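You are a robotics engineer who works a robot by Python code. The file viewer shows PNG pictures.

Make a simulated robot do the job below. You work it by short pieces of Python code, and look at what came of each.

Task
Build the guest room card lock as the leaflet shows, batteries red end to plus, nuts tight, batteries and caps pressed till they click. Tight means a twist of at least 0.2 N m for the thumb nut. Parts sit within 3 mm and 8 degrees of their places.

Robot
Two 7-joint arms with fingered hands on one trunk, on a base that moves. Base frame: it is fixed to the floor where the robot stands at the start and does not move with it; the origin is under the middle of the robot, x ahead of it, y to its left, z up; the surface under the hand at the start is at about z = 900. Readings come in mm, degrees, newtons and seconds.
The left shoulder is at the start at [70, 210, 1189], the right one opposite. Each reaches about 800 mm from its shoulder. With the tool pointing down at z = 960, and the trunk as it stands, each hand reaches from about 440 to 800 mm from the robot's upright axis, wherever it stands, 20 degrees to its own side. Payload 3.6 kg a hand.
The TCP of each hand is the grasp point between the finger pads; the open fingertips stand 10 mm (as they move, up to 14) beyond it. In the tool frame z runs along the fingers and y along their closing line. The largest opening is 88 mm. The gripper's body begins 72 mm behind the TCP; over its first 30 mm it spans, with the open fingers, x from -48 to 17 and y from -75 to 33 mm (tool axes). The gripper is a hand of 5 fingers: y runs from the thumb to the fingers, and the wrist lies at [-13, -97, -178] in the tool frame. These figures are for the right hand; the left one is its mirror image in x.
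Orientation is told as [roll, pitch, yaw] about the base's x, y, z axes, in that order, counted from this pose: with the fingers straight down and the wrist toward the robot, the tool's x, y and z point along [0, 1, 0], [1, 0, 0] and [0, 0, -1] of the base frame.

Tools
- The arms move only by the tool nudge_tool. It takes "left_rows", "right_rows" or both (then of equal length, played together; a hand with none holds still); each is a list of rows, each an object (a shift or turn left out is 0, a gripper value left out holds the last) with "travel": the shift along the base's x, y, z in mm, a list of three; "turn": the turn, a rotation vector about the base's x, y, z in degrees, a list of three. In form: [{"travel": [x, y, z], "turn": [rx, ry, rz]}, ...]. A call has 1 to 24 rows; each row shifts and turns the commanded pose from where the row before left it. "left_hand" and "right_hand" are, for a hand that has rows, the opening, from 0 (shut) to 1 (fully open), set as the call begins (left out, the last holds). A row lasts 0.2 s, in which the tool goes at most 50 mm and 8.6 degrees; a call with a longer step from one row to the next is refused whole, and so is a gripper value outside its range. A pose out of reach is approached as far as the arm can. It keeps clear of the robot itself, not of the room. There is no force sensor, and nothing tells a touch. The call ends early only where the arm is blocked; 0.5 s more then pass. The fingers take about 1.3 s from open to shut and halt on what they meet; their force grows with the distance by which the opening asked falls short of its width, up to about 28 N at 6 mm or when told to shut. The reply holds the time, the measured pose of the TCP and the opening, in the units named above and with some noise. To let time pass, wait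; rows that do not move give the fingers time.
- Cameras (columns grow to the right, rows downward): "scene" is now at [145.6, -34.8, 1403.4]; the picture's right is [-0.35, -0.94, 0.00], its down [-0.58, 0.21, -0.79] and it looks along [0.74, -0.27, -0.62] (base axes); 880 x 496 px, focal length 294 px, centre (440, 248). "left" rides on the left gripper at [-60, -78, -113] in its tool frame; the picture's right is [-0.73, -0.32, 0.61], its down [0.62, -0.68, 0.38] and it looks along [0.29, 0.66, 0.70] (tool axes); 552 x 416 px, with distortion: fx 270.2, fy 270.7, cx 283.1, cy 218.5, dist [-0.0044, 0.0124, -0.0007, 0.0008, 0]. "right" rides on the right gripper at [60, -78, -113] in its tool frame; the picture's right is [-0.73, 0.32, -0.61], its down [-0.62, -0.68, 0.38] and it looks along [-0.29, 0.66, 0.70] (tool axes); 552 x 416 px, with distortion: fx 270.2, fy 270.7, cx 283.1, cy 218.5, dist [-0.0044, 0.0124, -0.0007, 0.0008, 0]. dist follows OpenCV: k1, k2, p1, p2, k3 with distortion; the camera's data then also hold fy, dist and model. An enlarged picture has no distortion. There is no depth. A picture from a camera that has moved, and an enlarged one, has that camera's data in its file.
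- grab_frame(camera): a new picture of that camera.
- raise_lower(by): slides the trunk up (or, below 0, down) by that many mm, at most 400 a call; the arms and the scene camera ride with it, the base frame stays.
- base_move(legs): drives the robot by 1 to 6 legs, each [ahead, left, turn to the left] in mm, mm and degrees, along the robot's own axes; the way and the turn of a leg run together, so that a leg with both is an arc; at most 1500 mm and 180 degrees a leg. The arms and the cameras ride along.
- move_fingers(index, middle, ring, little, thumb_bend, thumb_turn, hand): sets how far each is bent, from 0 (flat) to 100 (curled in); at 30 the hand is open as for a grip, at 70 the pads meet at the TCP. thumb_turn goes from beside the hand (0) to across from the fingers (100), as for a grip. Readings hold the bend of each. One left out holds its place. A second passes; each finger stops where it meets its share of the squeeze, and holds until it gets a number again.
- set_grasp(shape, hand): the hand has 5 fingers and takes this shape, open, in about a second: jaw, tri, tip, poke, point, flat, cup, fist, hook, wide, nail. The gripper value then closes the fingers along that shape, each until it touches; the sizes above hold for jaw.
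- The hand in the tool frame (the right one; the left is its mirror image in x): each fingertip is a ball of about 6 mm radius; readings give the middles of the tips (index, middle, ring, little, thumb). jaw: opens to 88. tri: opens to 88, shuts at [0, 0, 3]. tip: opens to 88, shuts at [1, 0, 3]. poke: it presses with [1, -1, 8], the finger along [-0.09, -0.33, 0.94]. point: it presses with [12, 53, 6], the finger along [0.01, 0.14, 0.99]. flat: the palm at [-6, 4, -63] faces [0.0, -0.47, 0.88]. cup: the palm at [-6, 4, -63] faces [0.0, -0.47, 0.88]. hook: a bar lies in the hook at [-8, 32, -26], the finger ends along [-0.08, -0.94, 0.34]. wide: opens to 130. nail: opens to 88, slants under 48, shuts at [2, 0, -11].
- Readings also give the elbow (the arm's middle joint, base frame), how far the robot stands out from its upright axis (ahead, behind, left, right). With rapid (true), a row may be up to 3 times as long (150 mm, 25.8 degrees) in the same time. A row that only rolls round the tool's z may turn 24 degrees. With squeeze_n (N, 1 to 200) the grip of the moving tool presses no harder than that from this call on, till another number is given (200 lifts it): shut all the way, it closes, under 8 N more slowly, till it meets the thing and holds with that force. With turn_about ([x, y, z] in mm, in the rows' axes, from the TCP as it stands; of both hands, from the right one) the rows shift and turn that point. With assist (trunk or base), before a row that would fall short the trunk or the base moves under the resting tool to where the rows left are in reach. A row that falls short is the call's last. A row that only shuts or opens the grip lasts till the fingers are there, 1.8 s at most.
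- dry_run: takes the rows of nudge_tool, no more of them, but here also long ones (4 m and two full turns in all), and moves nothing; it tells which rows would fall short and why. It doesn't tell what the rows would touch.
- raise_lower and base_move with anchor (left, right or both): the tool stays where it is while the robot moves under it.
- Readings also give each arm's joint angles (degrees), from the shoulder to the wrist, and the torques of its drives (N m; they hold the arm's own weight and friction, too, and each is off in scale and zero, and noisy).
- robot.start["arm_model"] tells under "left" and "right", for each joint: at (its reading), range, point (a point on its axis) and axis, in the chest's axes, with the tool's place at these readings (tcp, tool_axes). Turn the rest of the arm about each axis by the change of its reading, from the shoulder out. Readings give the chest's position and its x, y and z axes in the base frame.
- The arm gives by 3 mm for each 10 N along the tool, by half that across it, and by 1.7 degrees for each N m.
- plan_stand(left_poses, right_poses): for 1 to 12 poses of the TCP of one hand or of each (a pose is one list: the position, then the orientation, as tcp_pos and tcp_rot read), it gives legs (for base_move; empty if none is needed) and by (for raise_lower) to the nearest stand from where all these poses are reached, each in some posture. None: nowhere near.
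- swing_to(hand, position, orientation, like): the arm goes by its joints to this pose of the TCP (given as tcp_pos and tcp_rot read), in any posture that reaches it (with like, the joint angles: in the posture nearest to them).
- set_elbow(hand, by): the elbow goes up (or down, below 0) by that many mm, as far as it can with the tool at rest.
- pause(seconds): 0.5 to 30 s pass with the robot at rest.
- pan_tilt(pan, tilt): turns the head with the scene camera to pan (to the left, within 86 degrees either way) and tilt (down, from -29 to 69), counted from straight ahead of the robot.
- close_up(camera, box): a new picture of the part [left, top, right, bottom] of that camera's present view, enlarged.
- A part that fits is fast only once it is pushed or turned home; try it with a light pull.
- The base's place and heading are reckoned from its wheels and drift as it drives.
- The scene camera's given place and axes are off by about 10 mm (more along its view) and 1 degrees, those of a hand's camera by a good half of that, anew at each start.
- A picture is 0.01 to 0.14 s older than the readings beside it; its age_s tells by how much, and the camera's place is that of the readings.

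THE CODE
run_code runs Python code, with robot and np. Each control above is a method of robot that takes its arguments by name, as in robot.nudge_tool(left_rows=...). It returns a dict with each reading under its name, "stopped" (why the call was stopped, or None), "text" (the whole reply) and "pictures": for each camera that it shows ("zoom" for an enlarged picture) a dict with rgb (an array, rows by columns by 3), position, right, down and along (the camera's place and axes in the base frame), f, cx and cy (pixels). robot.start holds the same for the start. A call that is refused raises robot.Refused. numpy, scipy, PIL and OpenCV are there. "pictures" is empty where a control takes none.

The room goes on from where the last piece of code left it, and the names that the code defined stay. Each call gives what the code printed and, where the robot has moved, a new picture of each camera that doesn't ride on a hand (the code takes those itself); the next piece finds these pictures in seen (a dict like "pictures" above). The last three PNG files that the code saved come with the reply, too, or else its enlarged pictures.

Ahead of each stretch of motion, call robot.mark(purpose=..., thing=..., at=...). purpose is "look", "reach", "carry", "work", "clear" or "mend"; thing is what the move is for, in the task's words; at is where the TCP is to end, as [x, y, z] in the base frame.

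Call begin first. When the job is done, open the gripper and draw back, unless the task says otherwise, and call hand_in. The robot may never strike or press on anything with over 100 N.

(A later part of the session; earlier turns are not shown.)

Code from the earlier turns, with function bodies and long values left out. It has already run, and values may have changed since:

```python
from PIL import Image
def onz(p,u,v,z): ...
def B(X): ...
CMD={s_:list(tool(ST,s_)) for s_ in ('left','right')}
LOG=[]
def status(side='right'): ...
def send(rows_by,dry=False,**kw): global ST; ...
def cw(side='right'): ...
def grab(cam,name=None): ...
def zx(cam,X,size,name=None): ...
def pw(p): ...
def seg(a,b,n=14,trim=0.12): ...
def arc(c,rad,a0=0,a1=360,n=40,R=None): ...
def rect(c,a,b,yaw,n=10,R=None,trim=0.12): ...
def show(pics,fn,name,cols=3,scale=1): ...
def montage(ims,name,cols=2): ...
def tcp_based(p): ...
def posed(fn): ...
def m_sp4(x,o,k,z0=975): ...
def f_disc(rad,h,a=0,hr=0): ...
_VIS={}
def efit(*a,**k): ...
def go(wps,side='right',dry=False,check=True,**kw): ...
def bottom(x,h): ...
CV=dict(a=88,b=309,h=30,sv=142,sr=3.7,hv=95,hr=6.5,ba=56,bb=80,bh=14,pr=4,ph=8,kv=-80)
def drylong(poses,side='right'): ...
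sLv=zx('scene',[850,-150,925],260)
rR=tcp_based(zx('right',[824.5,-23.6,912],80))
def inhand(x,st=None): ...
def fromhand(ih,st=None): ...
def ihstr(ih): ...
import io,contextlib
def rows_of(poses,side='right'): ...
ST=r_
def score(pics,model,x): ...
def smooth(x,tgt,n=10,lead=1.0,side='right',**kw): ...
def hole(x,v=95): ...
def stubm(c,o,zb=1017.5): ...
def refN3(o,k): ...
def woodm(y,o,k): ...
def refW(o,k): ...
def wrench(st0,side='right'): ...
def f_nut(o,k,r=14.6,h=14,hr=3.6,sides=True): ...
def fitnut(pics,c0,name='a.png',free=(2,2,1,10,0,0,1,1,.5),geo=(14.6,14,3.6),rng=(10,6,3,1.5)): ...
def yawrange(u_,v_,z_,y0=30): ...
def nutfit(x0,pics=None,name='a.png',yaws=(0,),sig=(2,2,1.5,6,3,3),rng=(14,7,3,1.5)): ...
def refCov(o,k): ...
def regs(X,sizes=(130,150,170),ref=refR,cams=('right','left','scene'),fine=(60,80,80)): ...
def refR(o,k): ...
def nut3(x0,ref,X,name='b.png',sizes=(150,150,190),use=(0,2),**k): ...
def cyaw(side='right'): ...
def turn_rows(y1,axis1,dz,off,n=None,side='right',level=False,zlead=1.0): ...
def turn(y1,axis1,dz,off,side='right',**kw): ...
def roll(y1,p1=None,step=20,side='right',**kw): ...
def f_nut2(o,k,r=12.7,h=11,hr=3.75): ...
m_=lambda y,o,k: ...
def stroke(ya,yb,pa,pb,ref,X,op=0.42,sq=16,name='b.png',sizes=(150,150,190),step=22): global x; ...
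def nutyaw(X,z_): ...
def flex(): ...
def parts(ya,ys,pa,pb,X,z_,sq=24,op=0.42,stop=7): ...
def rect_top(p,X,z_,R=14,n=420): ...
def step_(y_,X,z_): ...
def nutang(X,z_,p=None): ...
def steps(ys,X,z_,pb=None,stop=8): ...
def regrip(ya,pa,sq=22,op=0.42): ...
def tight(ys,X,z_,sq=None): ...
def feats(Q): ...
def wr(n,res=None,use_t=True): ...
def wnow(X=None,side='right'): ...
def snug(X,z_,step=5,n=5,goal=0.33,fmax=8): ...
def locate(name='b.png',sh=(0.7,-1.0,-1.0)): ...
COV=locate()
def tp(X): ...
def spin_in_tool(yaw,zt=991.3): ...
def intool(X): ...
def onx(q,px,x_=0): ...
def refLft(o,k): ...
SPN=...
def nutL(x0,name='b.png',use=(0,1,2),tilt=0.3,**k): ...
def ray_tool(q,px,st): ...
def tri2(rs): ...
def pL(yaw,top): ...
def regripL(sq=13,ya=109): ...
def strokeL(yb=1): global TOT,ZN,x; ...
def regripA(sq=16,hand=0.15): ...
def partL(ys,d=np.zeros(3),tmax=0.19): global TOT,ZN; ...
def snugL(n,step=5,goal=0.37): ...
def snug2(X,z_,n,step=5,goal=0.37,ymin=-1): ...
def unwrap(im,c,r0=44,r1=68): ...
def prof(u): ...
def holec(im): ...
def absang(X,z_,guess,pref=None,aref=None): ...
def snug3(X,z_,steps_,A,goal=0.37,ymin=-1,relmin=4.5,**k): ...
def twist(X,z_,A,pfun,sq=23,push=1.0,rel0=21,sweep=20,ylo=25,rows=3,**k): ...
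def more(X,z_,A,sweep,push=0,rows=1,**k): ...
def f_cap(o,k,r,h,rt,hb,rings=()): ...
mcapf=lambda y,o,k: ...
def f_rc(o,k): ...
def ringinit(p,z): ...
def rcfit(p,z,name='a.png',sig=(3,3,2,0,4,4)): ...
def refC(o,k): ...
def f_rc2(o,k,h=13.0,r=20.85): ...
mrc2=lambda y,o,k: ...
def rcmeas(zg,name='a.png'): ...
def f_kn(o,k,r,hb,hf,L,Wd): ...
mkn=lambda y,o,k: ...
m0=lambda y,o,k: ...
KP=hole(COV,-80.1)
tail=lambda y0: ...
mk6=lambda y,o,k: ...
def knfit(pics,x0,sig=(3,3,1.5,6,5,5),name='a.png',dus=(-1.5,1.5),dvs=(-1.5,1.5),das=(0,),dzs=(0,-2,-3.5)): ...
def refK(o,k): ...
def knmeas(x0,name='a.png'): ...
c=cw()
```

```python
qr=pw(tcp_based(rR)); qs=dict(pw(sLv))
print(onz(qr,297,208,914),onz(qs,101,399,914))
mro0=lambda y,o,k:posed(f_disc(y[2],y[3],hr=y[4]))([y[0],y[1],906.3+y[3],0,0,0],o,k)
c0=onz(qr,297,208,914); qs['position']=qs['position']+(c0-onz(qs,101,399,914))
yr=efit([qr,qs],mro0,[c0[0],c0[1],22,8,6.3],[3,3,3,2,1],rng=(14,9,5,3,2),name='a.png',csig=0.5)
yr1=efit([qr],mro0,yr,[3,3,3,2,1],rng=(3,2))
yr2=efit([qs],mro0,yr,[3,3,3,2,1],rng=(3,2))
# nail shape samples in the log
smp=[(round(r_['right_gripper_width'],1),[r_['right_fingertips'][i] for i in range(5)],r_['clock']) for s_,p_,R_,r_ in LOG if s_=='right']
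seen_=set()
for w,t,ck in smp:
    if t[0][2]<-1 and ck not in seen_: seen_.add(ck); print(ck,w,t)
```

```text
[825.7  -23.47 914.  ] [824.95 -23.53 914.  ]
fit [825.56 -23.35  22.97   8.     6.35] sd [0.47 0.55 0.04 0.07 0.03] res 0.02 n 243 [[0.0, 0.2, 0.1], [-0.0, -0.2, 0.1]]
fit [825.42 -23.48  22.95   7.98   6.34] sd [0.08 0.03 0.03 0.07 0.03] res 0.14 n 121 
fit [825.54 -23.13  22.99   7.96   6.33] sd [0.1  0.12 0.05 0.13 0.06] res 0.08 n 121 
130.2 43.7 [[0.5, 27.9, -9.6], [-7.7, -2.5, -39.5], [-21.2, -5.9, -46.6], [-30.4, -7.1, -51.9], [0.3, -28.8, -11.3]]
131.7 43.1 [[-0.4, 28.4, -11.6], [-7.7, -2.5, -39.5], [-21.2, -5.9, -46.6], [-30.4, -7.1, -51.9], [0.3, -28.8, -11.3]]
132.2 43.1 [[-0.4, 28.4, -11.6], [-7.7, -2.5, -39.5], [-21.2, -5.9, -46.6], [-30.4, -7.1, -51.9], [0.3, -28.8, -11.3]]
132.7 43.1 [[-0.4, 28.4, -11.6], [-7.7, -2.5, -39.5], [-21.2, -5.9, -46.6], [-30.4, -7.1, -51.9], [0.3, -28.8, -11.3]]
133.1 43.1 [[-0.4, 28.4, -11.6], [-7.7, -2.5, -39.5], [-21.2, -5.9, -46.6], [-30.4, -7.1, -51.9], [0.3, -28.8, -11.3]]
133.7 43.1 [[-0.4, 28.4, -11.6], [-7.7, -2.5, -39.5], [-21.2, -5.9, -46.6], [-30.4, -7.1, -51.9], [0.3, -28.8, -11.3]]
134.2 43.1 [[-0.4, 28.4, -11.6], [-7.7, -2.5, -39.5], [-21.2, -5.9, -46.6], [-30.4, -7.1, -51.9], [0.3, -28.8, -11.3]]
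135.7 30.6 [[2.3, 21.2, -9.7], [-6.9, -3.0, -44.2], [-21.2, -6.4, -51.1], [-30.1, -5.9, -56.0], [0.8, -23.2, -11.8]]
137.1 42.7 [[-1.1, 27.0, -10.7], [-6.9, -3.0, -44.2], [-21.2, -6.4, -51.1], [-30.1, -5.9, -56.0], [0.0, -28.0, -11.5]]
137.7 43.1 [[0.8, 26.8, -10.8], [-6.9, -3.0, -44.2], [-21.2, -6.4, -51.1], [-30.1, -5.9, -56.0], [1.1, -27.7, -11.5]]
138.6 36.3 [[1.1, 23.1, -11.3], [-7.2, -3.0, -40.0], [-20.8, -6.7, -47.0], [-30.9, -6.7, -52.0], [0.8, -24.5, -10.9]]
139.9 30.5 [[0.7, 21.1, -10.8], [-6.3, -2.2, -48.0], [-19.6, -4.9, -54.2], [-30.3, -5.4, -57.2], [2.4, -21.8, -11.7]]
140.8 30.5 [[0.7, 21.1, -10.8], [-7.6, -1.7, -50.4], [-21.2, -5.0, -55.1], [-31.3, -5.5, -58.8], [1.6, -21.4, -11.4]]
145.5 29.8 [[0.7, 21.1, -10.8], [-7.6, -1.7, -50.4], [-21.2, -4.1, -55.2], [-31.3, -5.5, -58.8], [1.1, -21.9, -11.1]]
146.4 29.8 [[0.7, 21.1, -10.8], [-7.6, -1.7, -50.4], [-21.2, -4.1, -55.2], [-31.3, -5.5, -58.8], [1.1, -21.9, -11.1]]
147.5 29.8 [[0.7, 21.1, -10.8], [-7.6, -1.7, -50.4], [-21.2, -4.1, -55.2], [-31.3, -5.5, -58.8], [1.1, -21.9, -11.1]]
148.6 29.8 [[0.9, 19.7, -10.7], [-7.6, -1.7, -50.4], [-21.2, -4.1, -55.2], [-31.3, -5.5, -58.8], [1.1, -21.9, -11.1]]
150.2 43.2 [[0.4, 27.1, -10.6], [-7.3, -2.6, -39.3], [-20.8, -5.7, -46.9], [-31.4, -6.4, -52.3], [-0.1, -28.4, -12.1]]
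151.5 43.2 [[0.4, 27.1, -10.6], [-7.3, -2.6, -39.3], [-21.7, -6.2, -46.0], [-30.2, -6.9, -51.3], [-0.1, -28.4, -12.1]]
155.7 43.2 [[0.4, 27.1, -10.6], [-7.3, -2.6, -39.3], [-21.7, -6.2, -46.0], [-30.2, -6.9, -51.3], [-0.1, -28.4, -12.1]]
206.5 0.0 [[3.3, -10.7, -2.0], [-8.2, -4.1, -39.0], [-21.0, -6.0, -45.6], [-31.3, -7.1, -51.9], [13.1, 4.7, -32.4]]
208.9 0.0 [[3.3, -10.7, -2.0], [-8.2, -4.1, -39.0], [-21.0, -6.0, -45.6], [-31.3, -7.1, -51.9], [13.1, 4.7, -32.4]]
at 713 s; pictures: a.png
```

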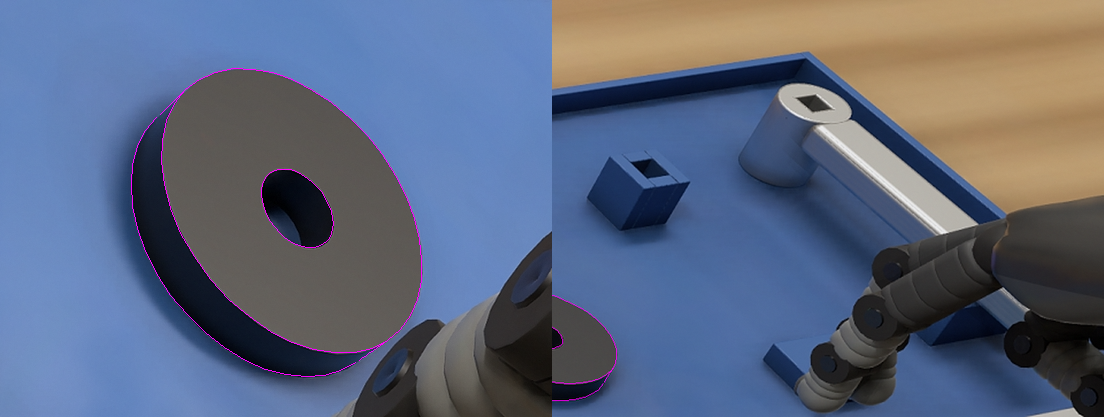

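```python
c=cw(); R_=CMD['right'][1]
RO=np.array([825.5,-23.4,914.3]); 
wp=[(c[0],c[1],1024,-2),(855,420,1026,12),(828,10,962,24),(826.5,-27.5,940,25)]
print(drylong(wp+[(826,-27,914,25),(826,-27,950,25),(850,400,1060,28),(872,715,1060,30),(872,715,985,30)]).split('\n')[0])
robot.mark(purpose='clear',thing='red knob',at=B([c[0],c[1],1024]).tolist())
send({'right':rows_of([(c[0],c[1],c[2]-1,R_),(c[0],c[1],c[2]-1,R_)])},right_hand=0.35)
robot.mark(purpose='reach',thing='black rose',at=B([RO[0],RO[1],914.5]).tolist())
go(wp,hand=0.70,sq=9)
mro=posed(f_disc(23,8,hr=6.35))
def rofit(pics,x0,sig=(4,4,0,0,0,0),name='a.png',ds=(-2.5,0,2.5),dzs=(0,)):
    res=[]
    for du in ds:
      for dv in ds:
        for dz in dzs:
            y=efit(pics,mro,np.array(x0[:6])+[du,dv,dz,0,0,0],sig,rng=(10,5,3),quiet=True); res.append((score(pics,mro,y),y))
    res.sort(key=lambda t:-t[0]); print('scores',[round(r_[0],2) for r_ in res[:4]])
    return efit(pics,mro,res[0][1],sig,rng=(3,1.5),name=name)
pr=tcp_based(zx('right',RO-[0,0,3],80)); y=rofit([pr],np.r_[RO,0,0,0]); print(inhand(y)[0],wnow(),ST['right_fingertips'])
rL=grab('right','b.png')
```

```text
every row is in reach
right t 719.7 W [824.82 -21.57 940.8 ] rpy [ 0.2  0.3 25.2] err [-1.68  5.93  0.8 ] [0.05 0.36 0.21] w 61.9 q [126.0, 120.1, -113.2, 79.1, 95.8, -67.1, -43.1] stopped None
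scores [np.float64(5.7), np.float64(4.96), np.float64(2.04), np.float64(1.86)]
fit [825.17 -23.14 914.3    0.     0.     0.  ] sd [0.02 0.02 0.   0.   0.   0.  ] res 0.22 n 107 
[-1.66 -0.22 26.5 ] [-1.27 -1.    0.75  0.05] [[7.0, 37.3, 3.7], [-8.4, 36.0, 2.2], [-21.2, -6.4, -46.9], [-29.6, -6.9, -51.6], [-0.2, -38.8, 3.7]]
at 720 s; pictures: scene, a.png, b.png
```

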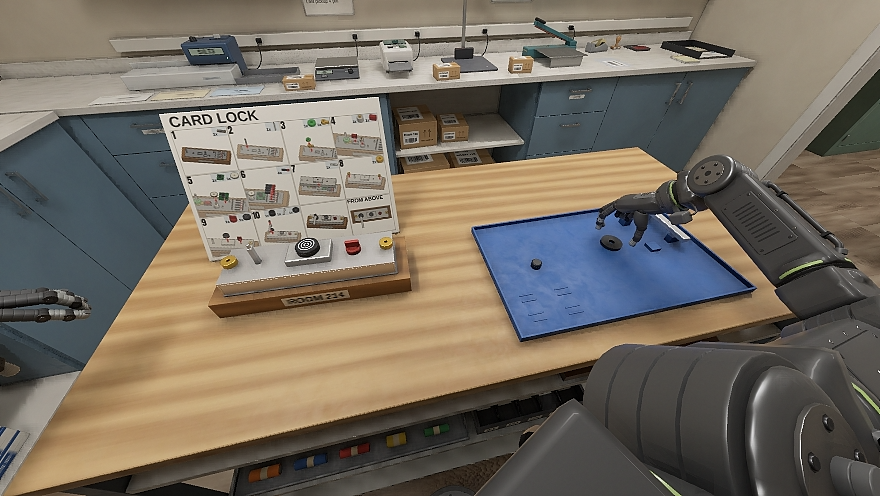

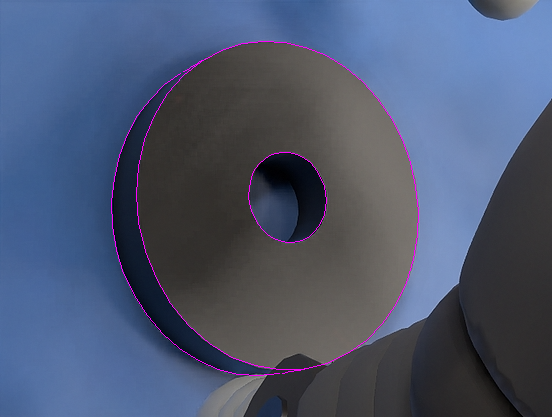

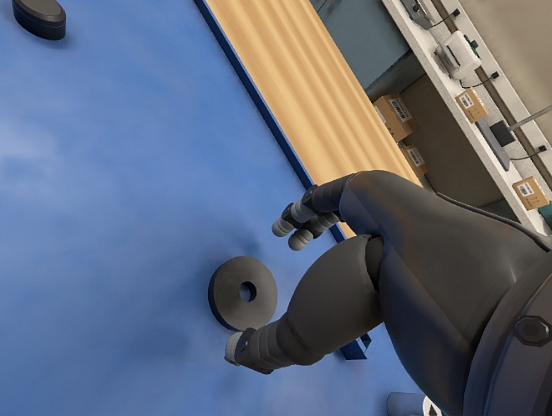

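```python
RO=y[:3].copy(); c=cw(); st0=ST
go([(c[0]+0.3,c[1]-1.3,925,25),(c[0]+0.3,c[1]-1.3,914.0,25)],vmax=10,hand=0.63)
pr=tcp_based(zx('right',RO-[0,0,3],75)); y=rofit([pr],np.r_[RO,0,0,0],ds=(-1.5,0,1.5)); print(inhand(y)[0],wnow(),ST['right_fingertips'])
zx('scene',RO-[0,0,0],90,'b.png');
```

```text
right t 721.1 W [826.14 -23.47 915.4 ] rpy [ 0.1  0.2 25.3] err [-0.66  5.34  1.4 ] [0.01 0.22 0.3 ] w 56.9 q [127.3, 120.2, -117.9, 77.1, 97.0, -63.6, -45.6] stopped None
scores [np.float64(5.46), np.float64(5.46), np.float64(5.46), np.float64(5.46)]
fit [824.89 -24.5  914.3    0.     0.     0.  ] sd [0.03 0.03 0.   0.   0.   0.  ] res 0.24 n 97 
[-0.39 -1.57  1.1 ] [-0.05 -0.74  4.68 -0.01] [[7.0, 33.9, 3.0], [-8.2, 33.5, 3.0], [-20.6, -6.0, -46.2], [-29.6, -6.9, -51.6], [0.4, -35.0, 2.2]]
at 721 s; pictures: scene, a.png, b.png
```

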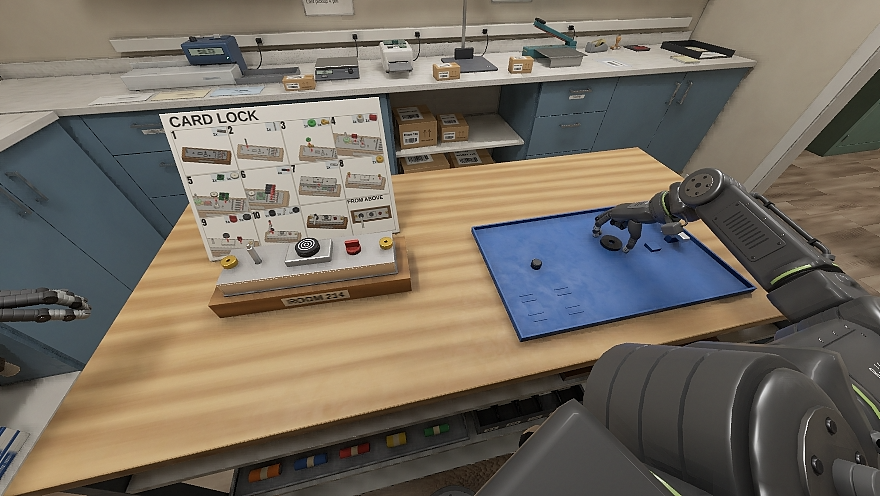

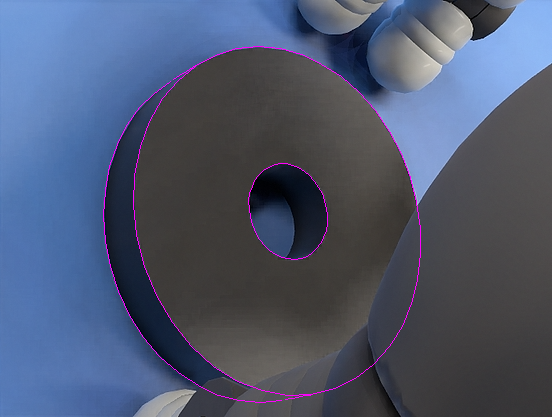

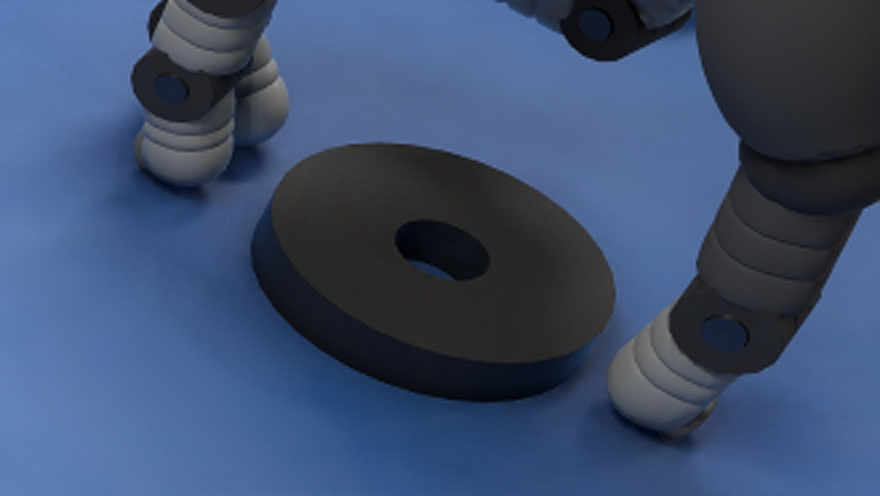

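```python
RO=y[:3].copy(); c=cw()
go([(c[0]-0.5,c[1]-0.5,c[2])],hand=0.3,sq=7,hold=3)
pr=tcp_based(zx('right',RO-[0,0,3],75)); y=rofit([pr],np.r_[RO,0,0,0],sig=(4,4,1,0,4,4),ds=(-1.5,0,1.5)); print(ihstr(inhand(y)),wnow(),ST['right_fingertips'])
zx('scene',RO-[0,0,0],90,'b.png');
```

```text
right t 722.6 W [825.96 -23.21 915.6 ] rpy [ 0.1 -0.1 25.2] err [-0.35  6.09  1.6 ] [ 0.13 -0.05  0.2 ] w 38.9 q [127.4, 120.3, -117.9, 77.1, 97.1, -63.6, -45.8] stopped None
scores [np.float64(5.13), np.float64(5.12), np.float64(5.12), np.float64(5.12)]
fit [826.49 -23.76 913.68   0.    -0.12   0.02] sd [0.15 0.03 0.22 0.   0.32 0.23] res 0.21 n 96 
(array([-0.73,  0.25,  1.92]), array([ -0.24,   0.12, -25.2 ])) [2.69 1.64 6.22 0.03] [[7.4, 26.6, 4.4], [-8.3, 26.4, 3.3], [-20.7, -5.8, -51.1], [-29.6, -6.3, -56.5], [0.0, -26.3, 2.8]]
at 723 s; pictures: scene, a.png, b.png
```

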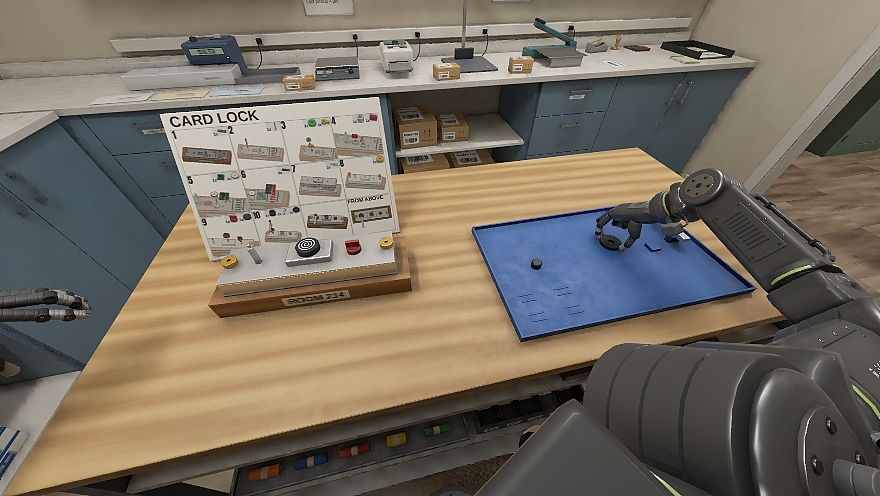

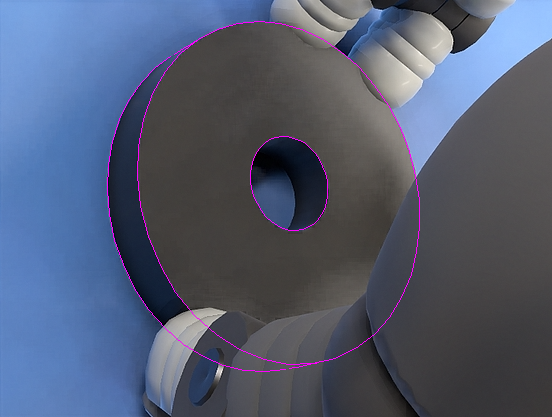

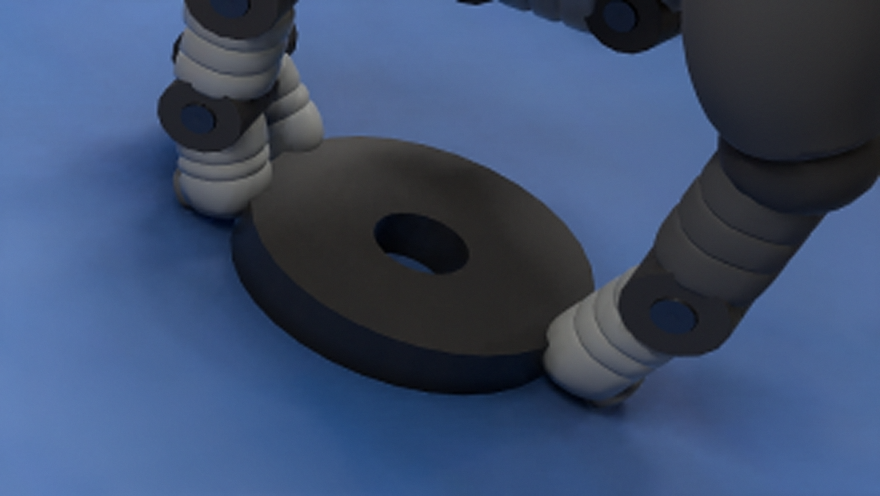

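```python
IH=inhand(y); c=cw()
robot.mark(purpose='carry',thing='black rose',at=B([872,719.6,988]).tolist())
send({'right':rows_of([(c[0],c[1],c[2]+dz,25) for dz in (2,6,12)])}); status()
x=fromhand(IH); pr=tcp_based(zx('right',x[:3]-[0,0,3],75)); y=rofit([pr],x,sig=(4,4,2,0,6,6),ds=(-1.5,0,1.5),dzs=(0,-3)); print(ihstr(inhand(y)),wnow(),ST['right_fingertips'])
zx('scene',x[:3],90,'b.png');
```

```text
right t 723.7 W [825.09 -22.43 925.3 ] rpy [ 0.1  0.3 25. ] err [-1.21  6.87 -0.7 ] [-0.04  0.31  0.  ] w 38.5 q [126.3, 120.1, -115.8, 77.9, 96.8, -64.9, -44.6] stopped None
scores [np.float64(4.74), np.float64(4.74), np.float64(4.73), np.float64(4.73)]
fit [825.46 -22.88 923.64  -0.2    0.53   0.01] sd [0.15 0.04 0.21 0.   0.33 0.24] res 0.21 n 94 
(array([-0.56,  0.16,  1.66]), array([  0.5 ,  -0.42, -25.2 ])) [-0.04 -0.21 -0.46 -0.1 ] [[7.3, 24.9, 3.3], [-8.3, 26.4, 3.3], [-21.4, -3.9, -55.0], [-31.0, -3.5, -60.1], [-0.4, -27.8, 3.1]]
at 724 s; pictures: scene, a.png, b.png
```

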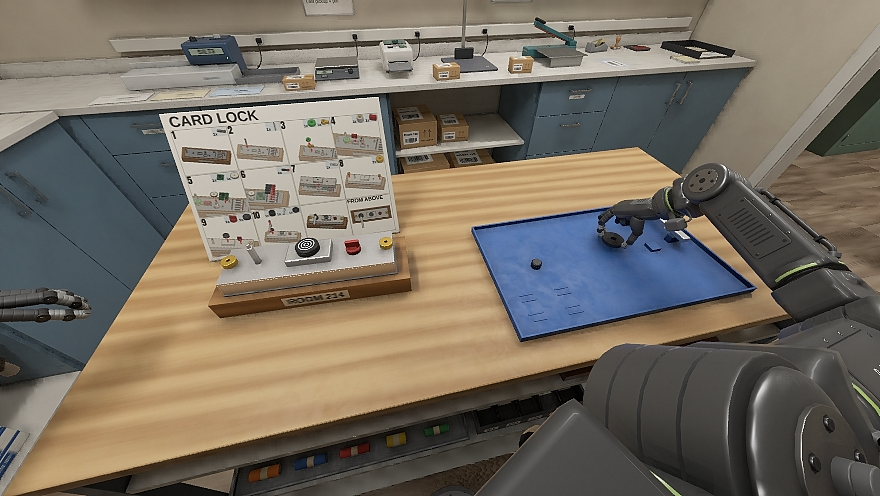

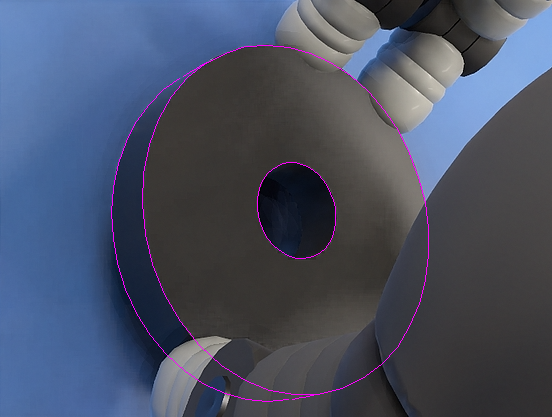

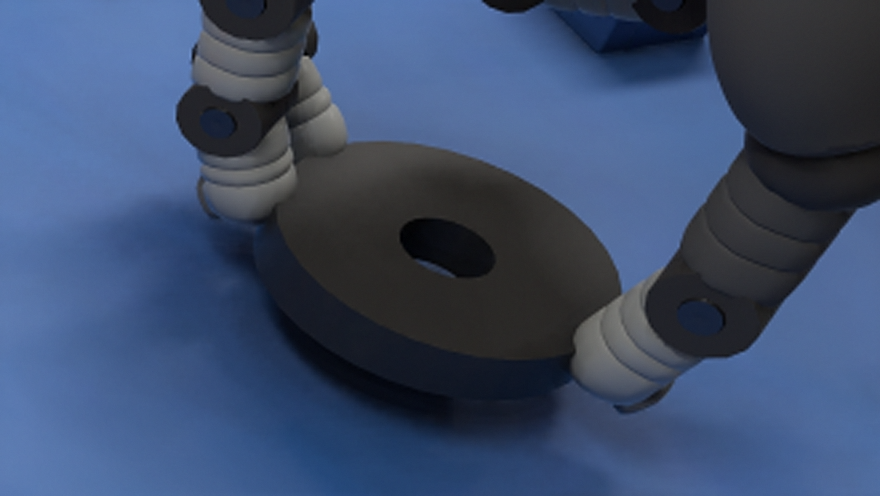

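```python
IH=inhand(y); c=cw()
go([(c[0]+1,c[1]+15,955,25),(850,400,1045,27),(869,640,1056,30),(873.2,712,1052,30),(873.2,714,1047,30)],vmax=38)
x=fromhand(IH); print(x, SPN)
def refS(o,k):
    _VIS.clear()
    return posed(lambda o,k:rect([0,0,0],CV['a'],CV['b'],0,n=80,trim=.01)+[seg([-43.75,154.85,0],[-43.75,154.85,-29.7],12)])(COV,o,k)+[arc([867.95,625.47,1007.8],r_+s_*0.585,n=30) for r_ in (8.73,13.56) for s_ in (-1,1)]
P3=regs([872,719.6,1022],sizes=(230,230,260),ref=refS,fine=(80,85,85))
show([p['_wide'] for p in P3],refS,'b.png')
show(P3,lambda o,k:mro(x,o,k)+m_sp4([872.0,719.6,1016.7,-2,0,0],o,k,z0=985),'a.png')
```

```text
right t 729.4 W [ 873.37  720.   1045.8 ] rpy [ 0.2  0.1 30. ] err [ 0.18  6.   -1.2 ] [0.12 0.19 0.01] w 38.5 q [107.7, 17.9, -109.5, 82.2, 74.7, -59.8, 66.3] stopped None
[ 873.79  719.6  1044.14    4.8     0.72   -0.06] [ 872.04  719.63 1016.93   -1.97   -0.11    0.22]
right shift [ 0.3 -1.3  1.1]; left shift [-0.6  1.9  2. ]; scene shift [ 0.1 -1.3 -0.1];
at 729 s; pictures: scene, b.png, a.png
```

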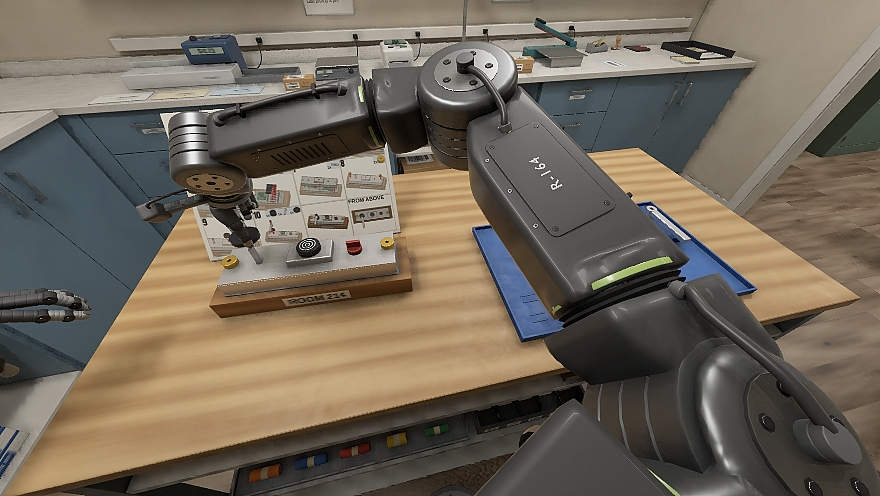

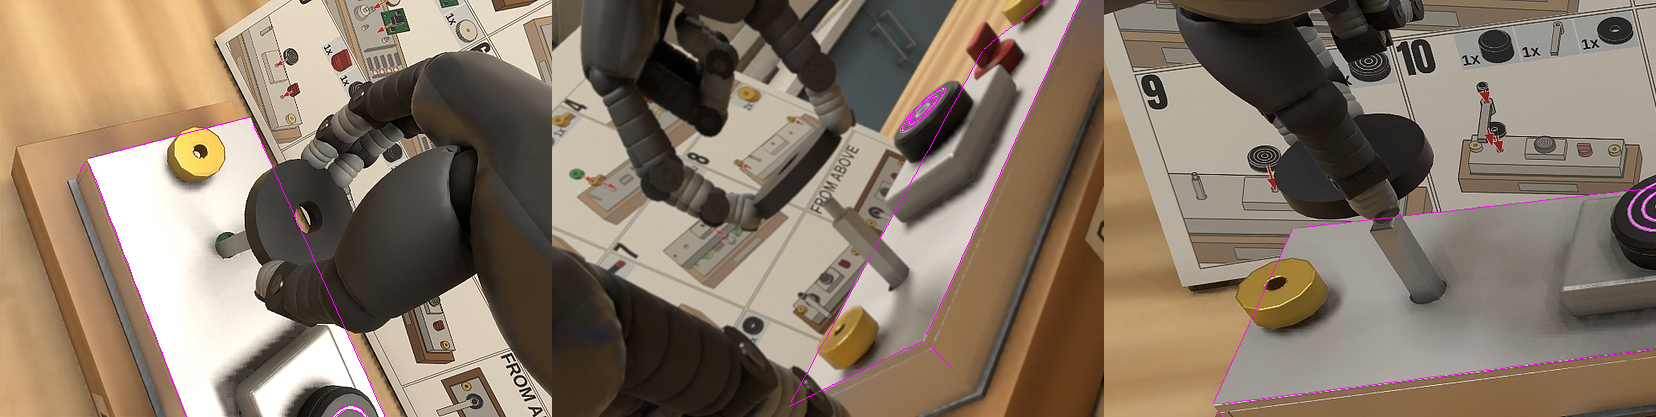

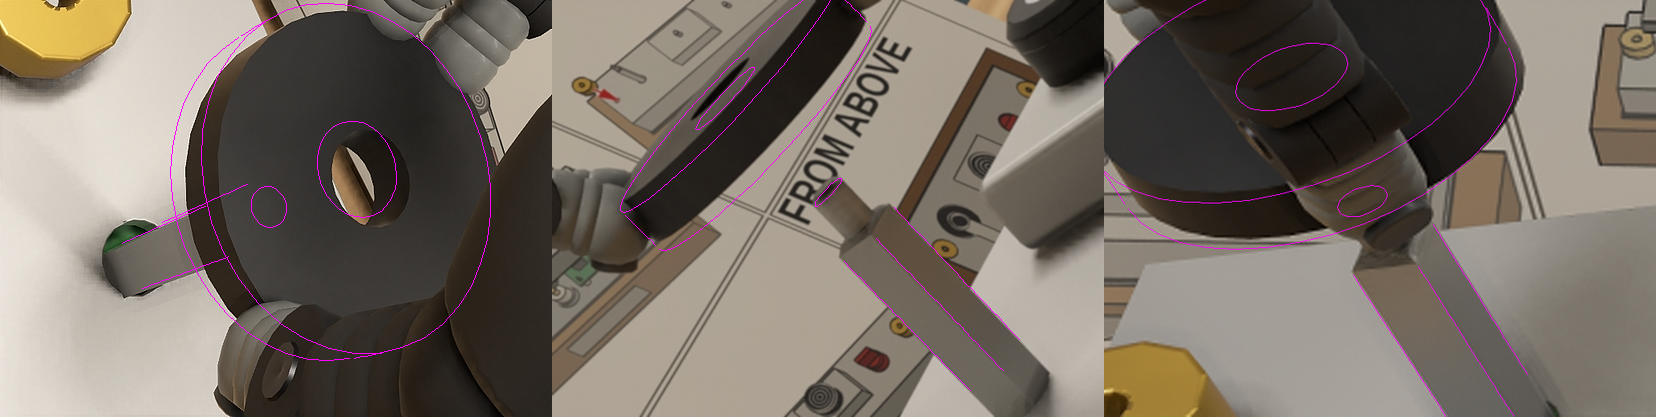

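```python
def romeas(x0,name='a.png',zc=None,wide=True):
    with contextlib.redirect_stdout(io.StringIO()):
        P3=regs([872,719.6,x0[2]-12 if zc is None else zc],sizes=(230,230,260),ref=refS,fine=(85,85,90))
    y=rofit(P3,x0,sig=(3,3,2,0,4,4),ds=(-1.5,1.5) if wide else (0,),dzs=(-1,1),name=name)
    print(ihstr(inhand(y)),'bottom',bottom(y,8).round(2),'F',wnow(),[ST['right_fingertips'][i] for i in (0,1,4)]); return y,P3
y,P3=romeas(x+[0,-2,1.3,0,0,0])
sp=efit(P3[1:],lambda x_,o,k:m_sp4(x_,o,k,z0=985),SPN,[1,1,1,2,1.5,1.5],rng=(5,3,2),name='b.png')
```

```text
scores [np.float64(5.03), np.float64(4.99), np.float64(4.55), np.float64(3.27)]
fit [ 874.16  718.21 1045.11    4.8     1.51    1.21] sd [0.03 0.02 0.02 0.   0.07 0.07] res 0.26 n 260 
(array([-1.95, -0.22,  0.69]), array([  1.64,   0.57, -25.22])) bottom [ 873.99  718.42 1037.11] F [ 0.19  0.28 -0.31 -0.04] [[7.1, 25.1, 3.1], [-6.4, 26.1, 2.8], [-0.4, -27.8, 3.1]]
fit [ 872.21  719.57 1017.45   -2.91    0.28   -0.11] sd [0.04 0.03 0.05 0.27 0.13 0.15] res 0.23 n 177
at 729 s; pictures: a.png, b.png
```

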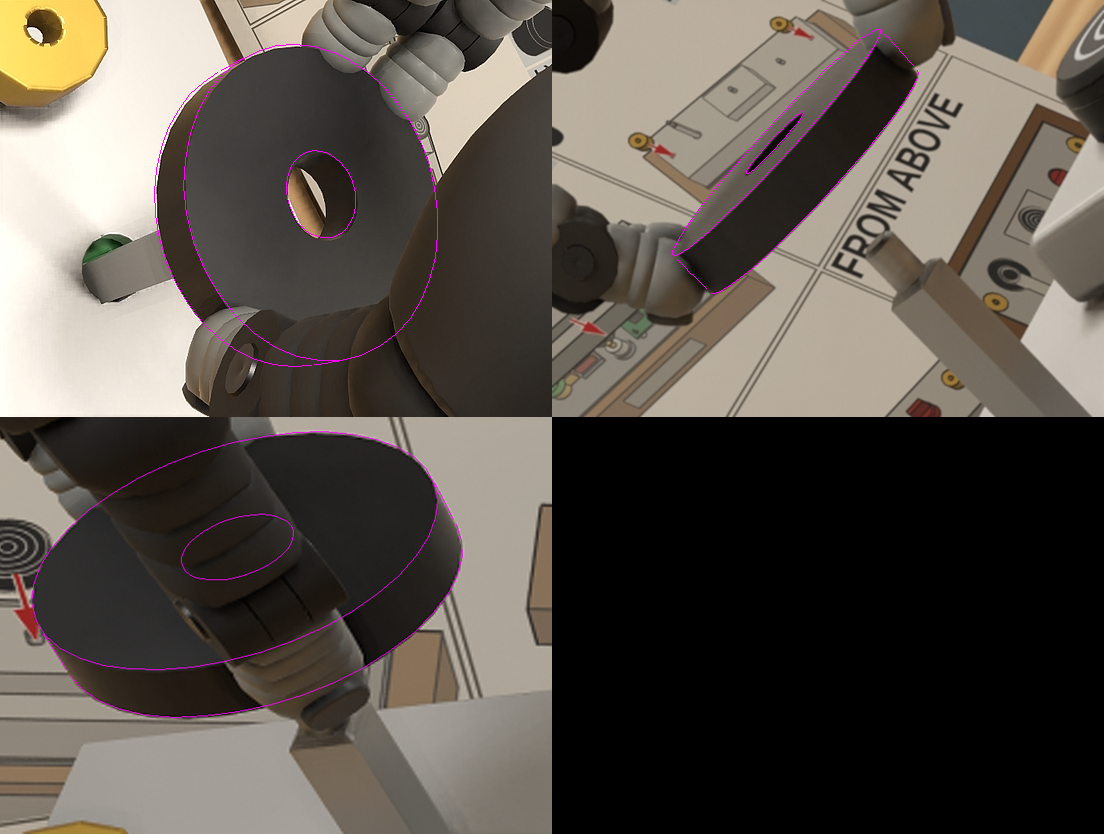

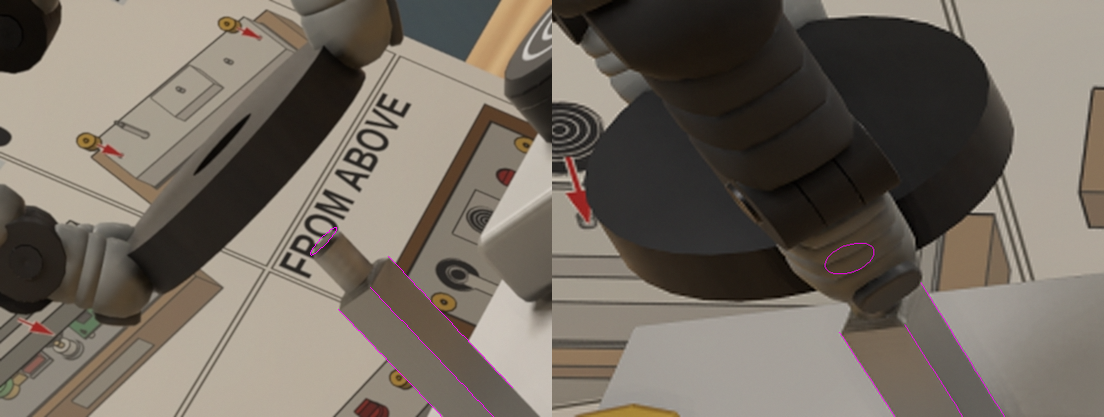

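```python
SP_=sp.copy(); tg=[872.2,719.6,1018.6+8,y[3],0,0]
smooth(y,tg,n=6,lead=0.6); y,P3=romeas(np.array(tg))
```

```text
right t 731.0 W [ 870.75  722.75 1026.6 ] rpy [-1.8 -0.2 30. ] err [-0.48  7.34 -1.83] [ 0.05  0.14 -0.01] w 38.5 q [106.3, 16.6, -110.7, 82.5, 71.8, -60.0, 68.4] stopped None
scores [np.float64(5.16), np.float64(5.16), np.float64(5.11), np.float64(5.06)]
fit [ 871.99  719.97 1026.94    4.8    -0.09   -0.06] sd [0.03 0.02 0.02 0.   0.08 0.07] res 0.28 n 265 
(array([-3.04, -0.31, -0.24]), array([  1.62,   0.56, -25.2 ])) bottom [ 872.    719.96 1018.94] F [-0.81 -1.01  0.66 -0.  ] [[7.1, 25.1, 3.1], [-6.4, 26.1, 2.8], [-0.4, -27.8, 3.1]]
at 731 s; pictures: scene, a.png
```

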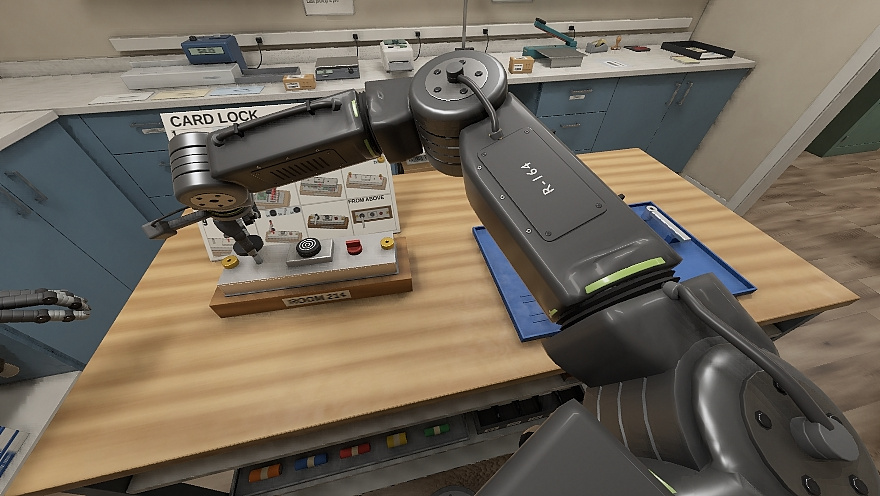

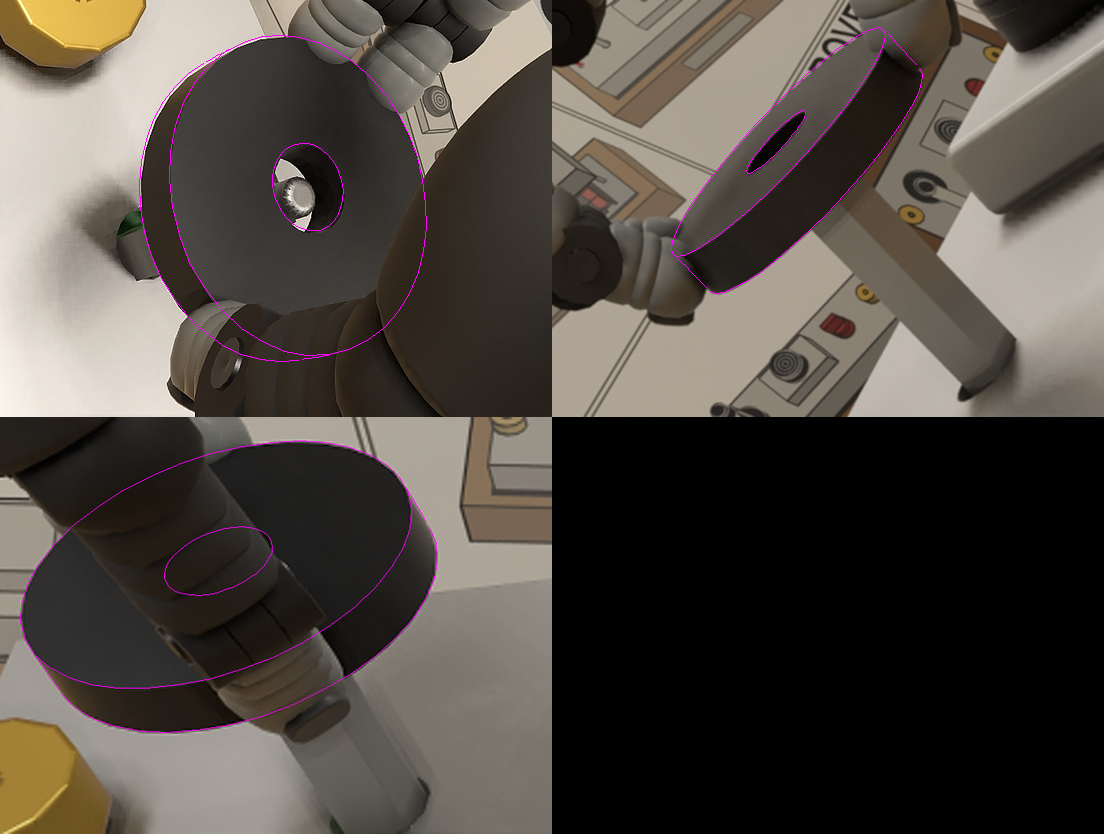

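```python
c=cw(); R_=CMD['right'][1]
send({'right':rows_of([(c[0]+0.15,c[1]-0.3,c[2]-dz,R_) for dz in (1.5,4,7)])}); status()
y,P3=romeas(y+[0,0,-7,0,0,0],wide=False)
if wnow()[2]<2.5 and y[2]<1021:
    c=cw(); dz=y[2]-8-978.1-2.0
    go([(c[0],c[1],c[2]-dz)],vmax=8)
    y,P3=romeas(np.r_[y[:2],988.1,y[3],0,0],zc=990,name='b.png')
```

```text
right t 732.0 W [ 872.33  721.35 1021.2 ] rpy [-1.7 -0.2 30. ] err [ 0.95  6.24 -0.23] [ 0.13  0.19 -0.01] w 38.7 q [105.7, 16.7, -111.0, 82.6, 71.1, -59.6, 68.8] stopped None
scores [np.float64(4.85), np.float64(2.3)]
fit [ 873.19  719.2  1020.3     4.8    -0.9    -0.19] sd [0.03 0.02 0.02 0.   0.08 0.07] res 0.28 n 240 
(array([-2.27, -0.33,  0.97]), array([  0.71,   0.65, -25.2 ])) bottom [ 873.22  719.07 1012.3 ] F [-1.15 -1.07  1.29  0.03] [[8.4, 24.7, 2.8], [-8.7, 26.2, 2.5], [0.7, -25.7, 2.7]]
right t 733.7 W [870.84 721.1  988.5 ] rpy [-1.7 -0.2 30. ] err [-0.54  5.99 -0.74] [ 0.13  0.19 -0.01] w 39.2 q [103.2, 16.1, -113.4, 82.6, 67.9, -56.9, 71.8] stopped None
scores [np.float64(3.63), np.float64(3.6), np.float64(3.52), np.float64(2.93)]
fit [872.63 719.17 988.34   4.8   -1.29   0.23] sd [0.03 0.02 0.03 0.   0.1  0.09] res 0.31 n 239 
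(array([-2.57,  0.59,  0.24]), array([  0.45,   1.18, -25.18])) bottom [872.6  718.99 980.34] F [-0.91 -1.15  1.41 -0.04] [[8.4, 24.7, 2.8], [-8.7, 26.2, 2.5], [0.7, -25.7, 2.7]]
at 734 s; pictures: scene, a.png, b.png
```

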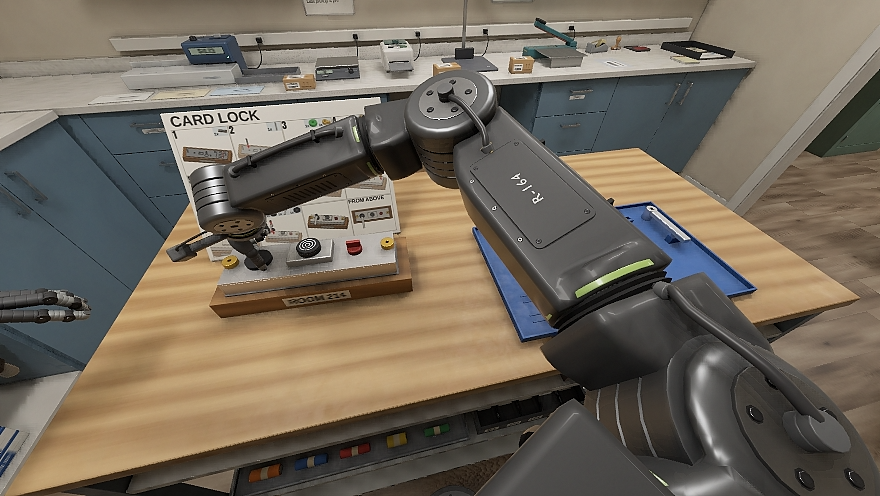

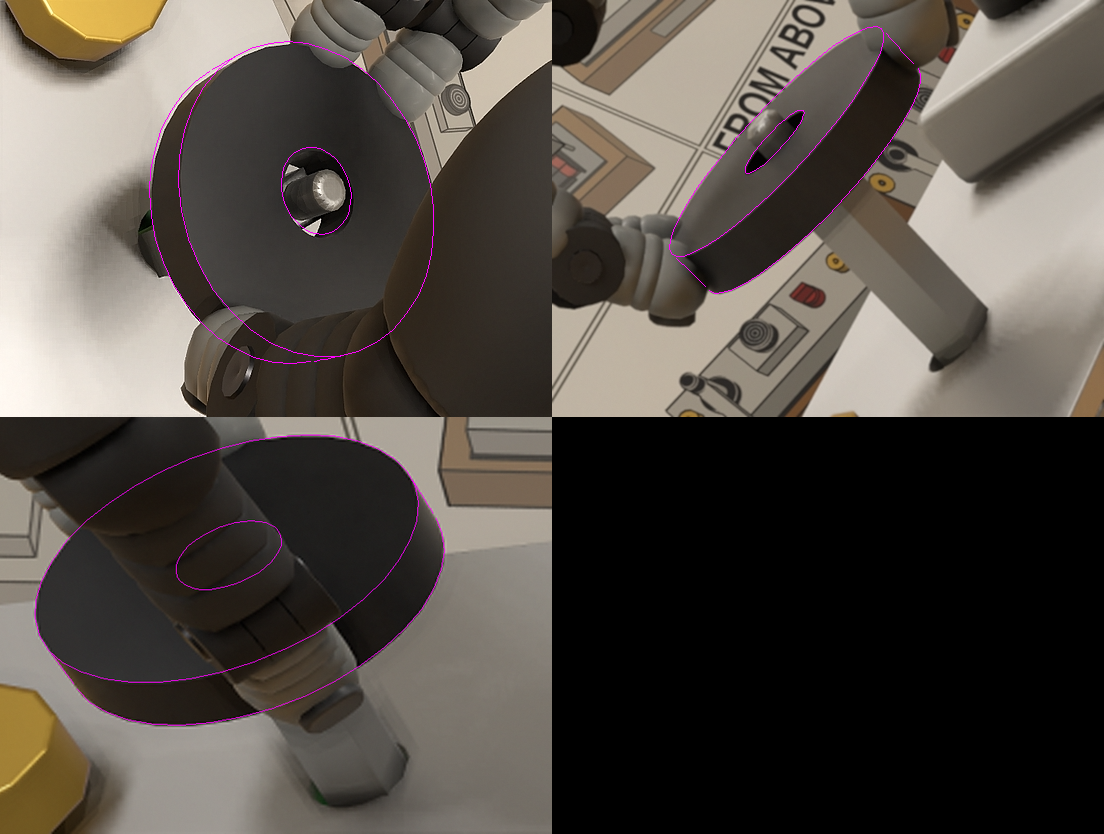

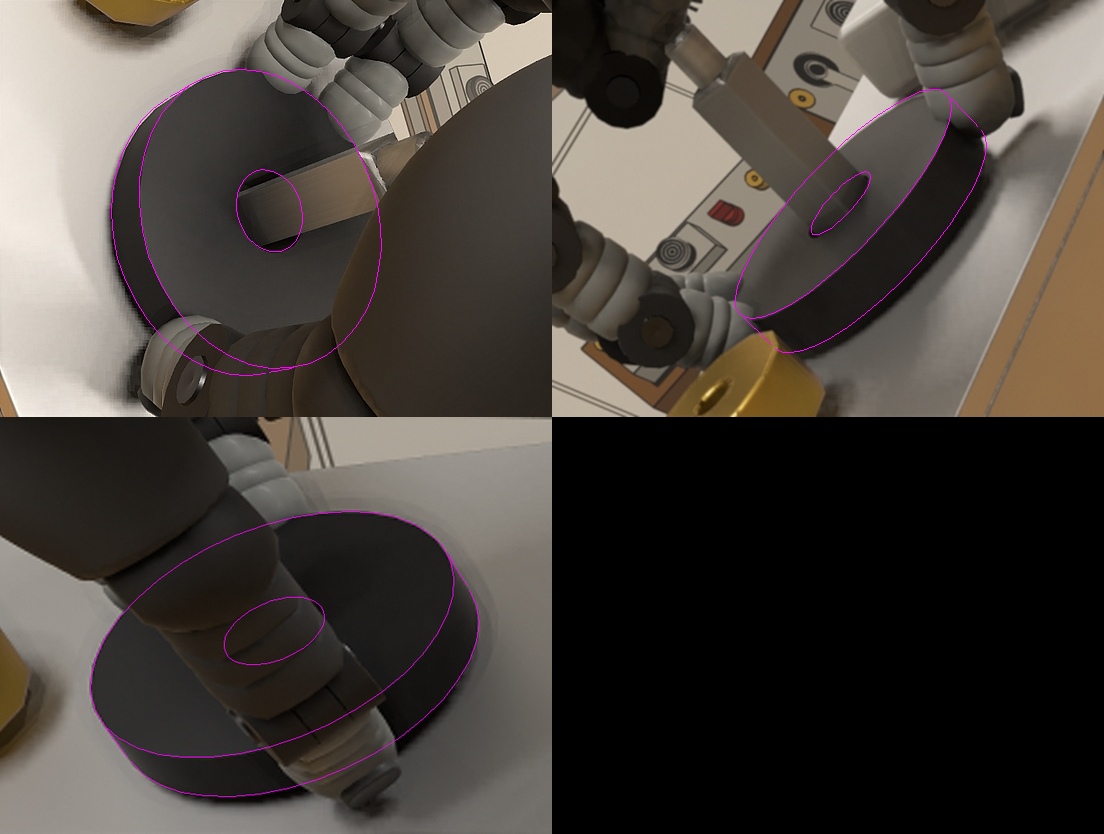

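```python
c=cw(); go([(c[0]-0.2,c[1]+0.2,c[2]-1.9)],n=1); print(wnow())
sL1=zx('scene',[840,-173,925],190,'a.png')
sL2=zx('scene',[891,-173,925],70,'b.png')
sL3=zx('scene',[790,-173,925],80,'c.png')
```

```text
right t 734.2 W [871.31 719.58 986.  ] rpy [-1.7 -0.2 30. ] err [ 0.13  4.26 -1.34] [ 0.13  0.19 -0.01] w 39.2 q [103.0, 16.1, -113.5, 82.6, 67.7, -56.8, 71.9] stopped None
[-0.66 -1.04  1.71  0.05]
at 734 s; pictures: scene, a.png, b.png, c.png
```

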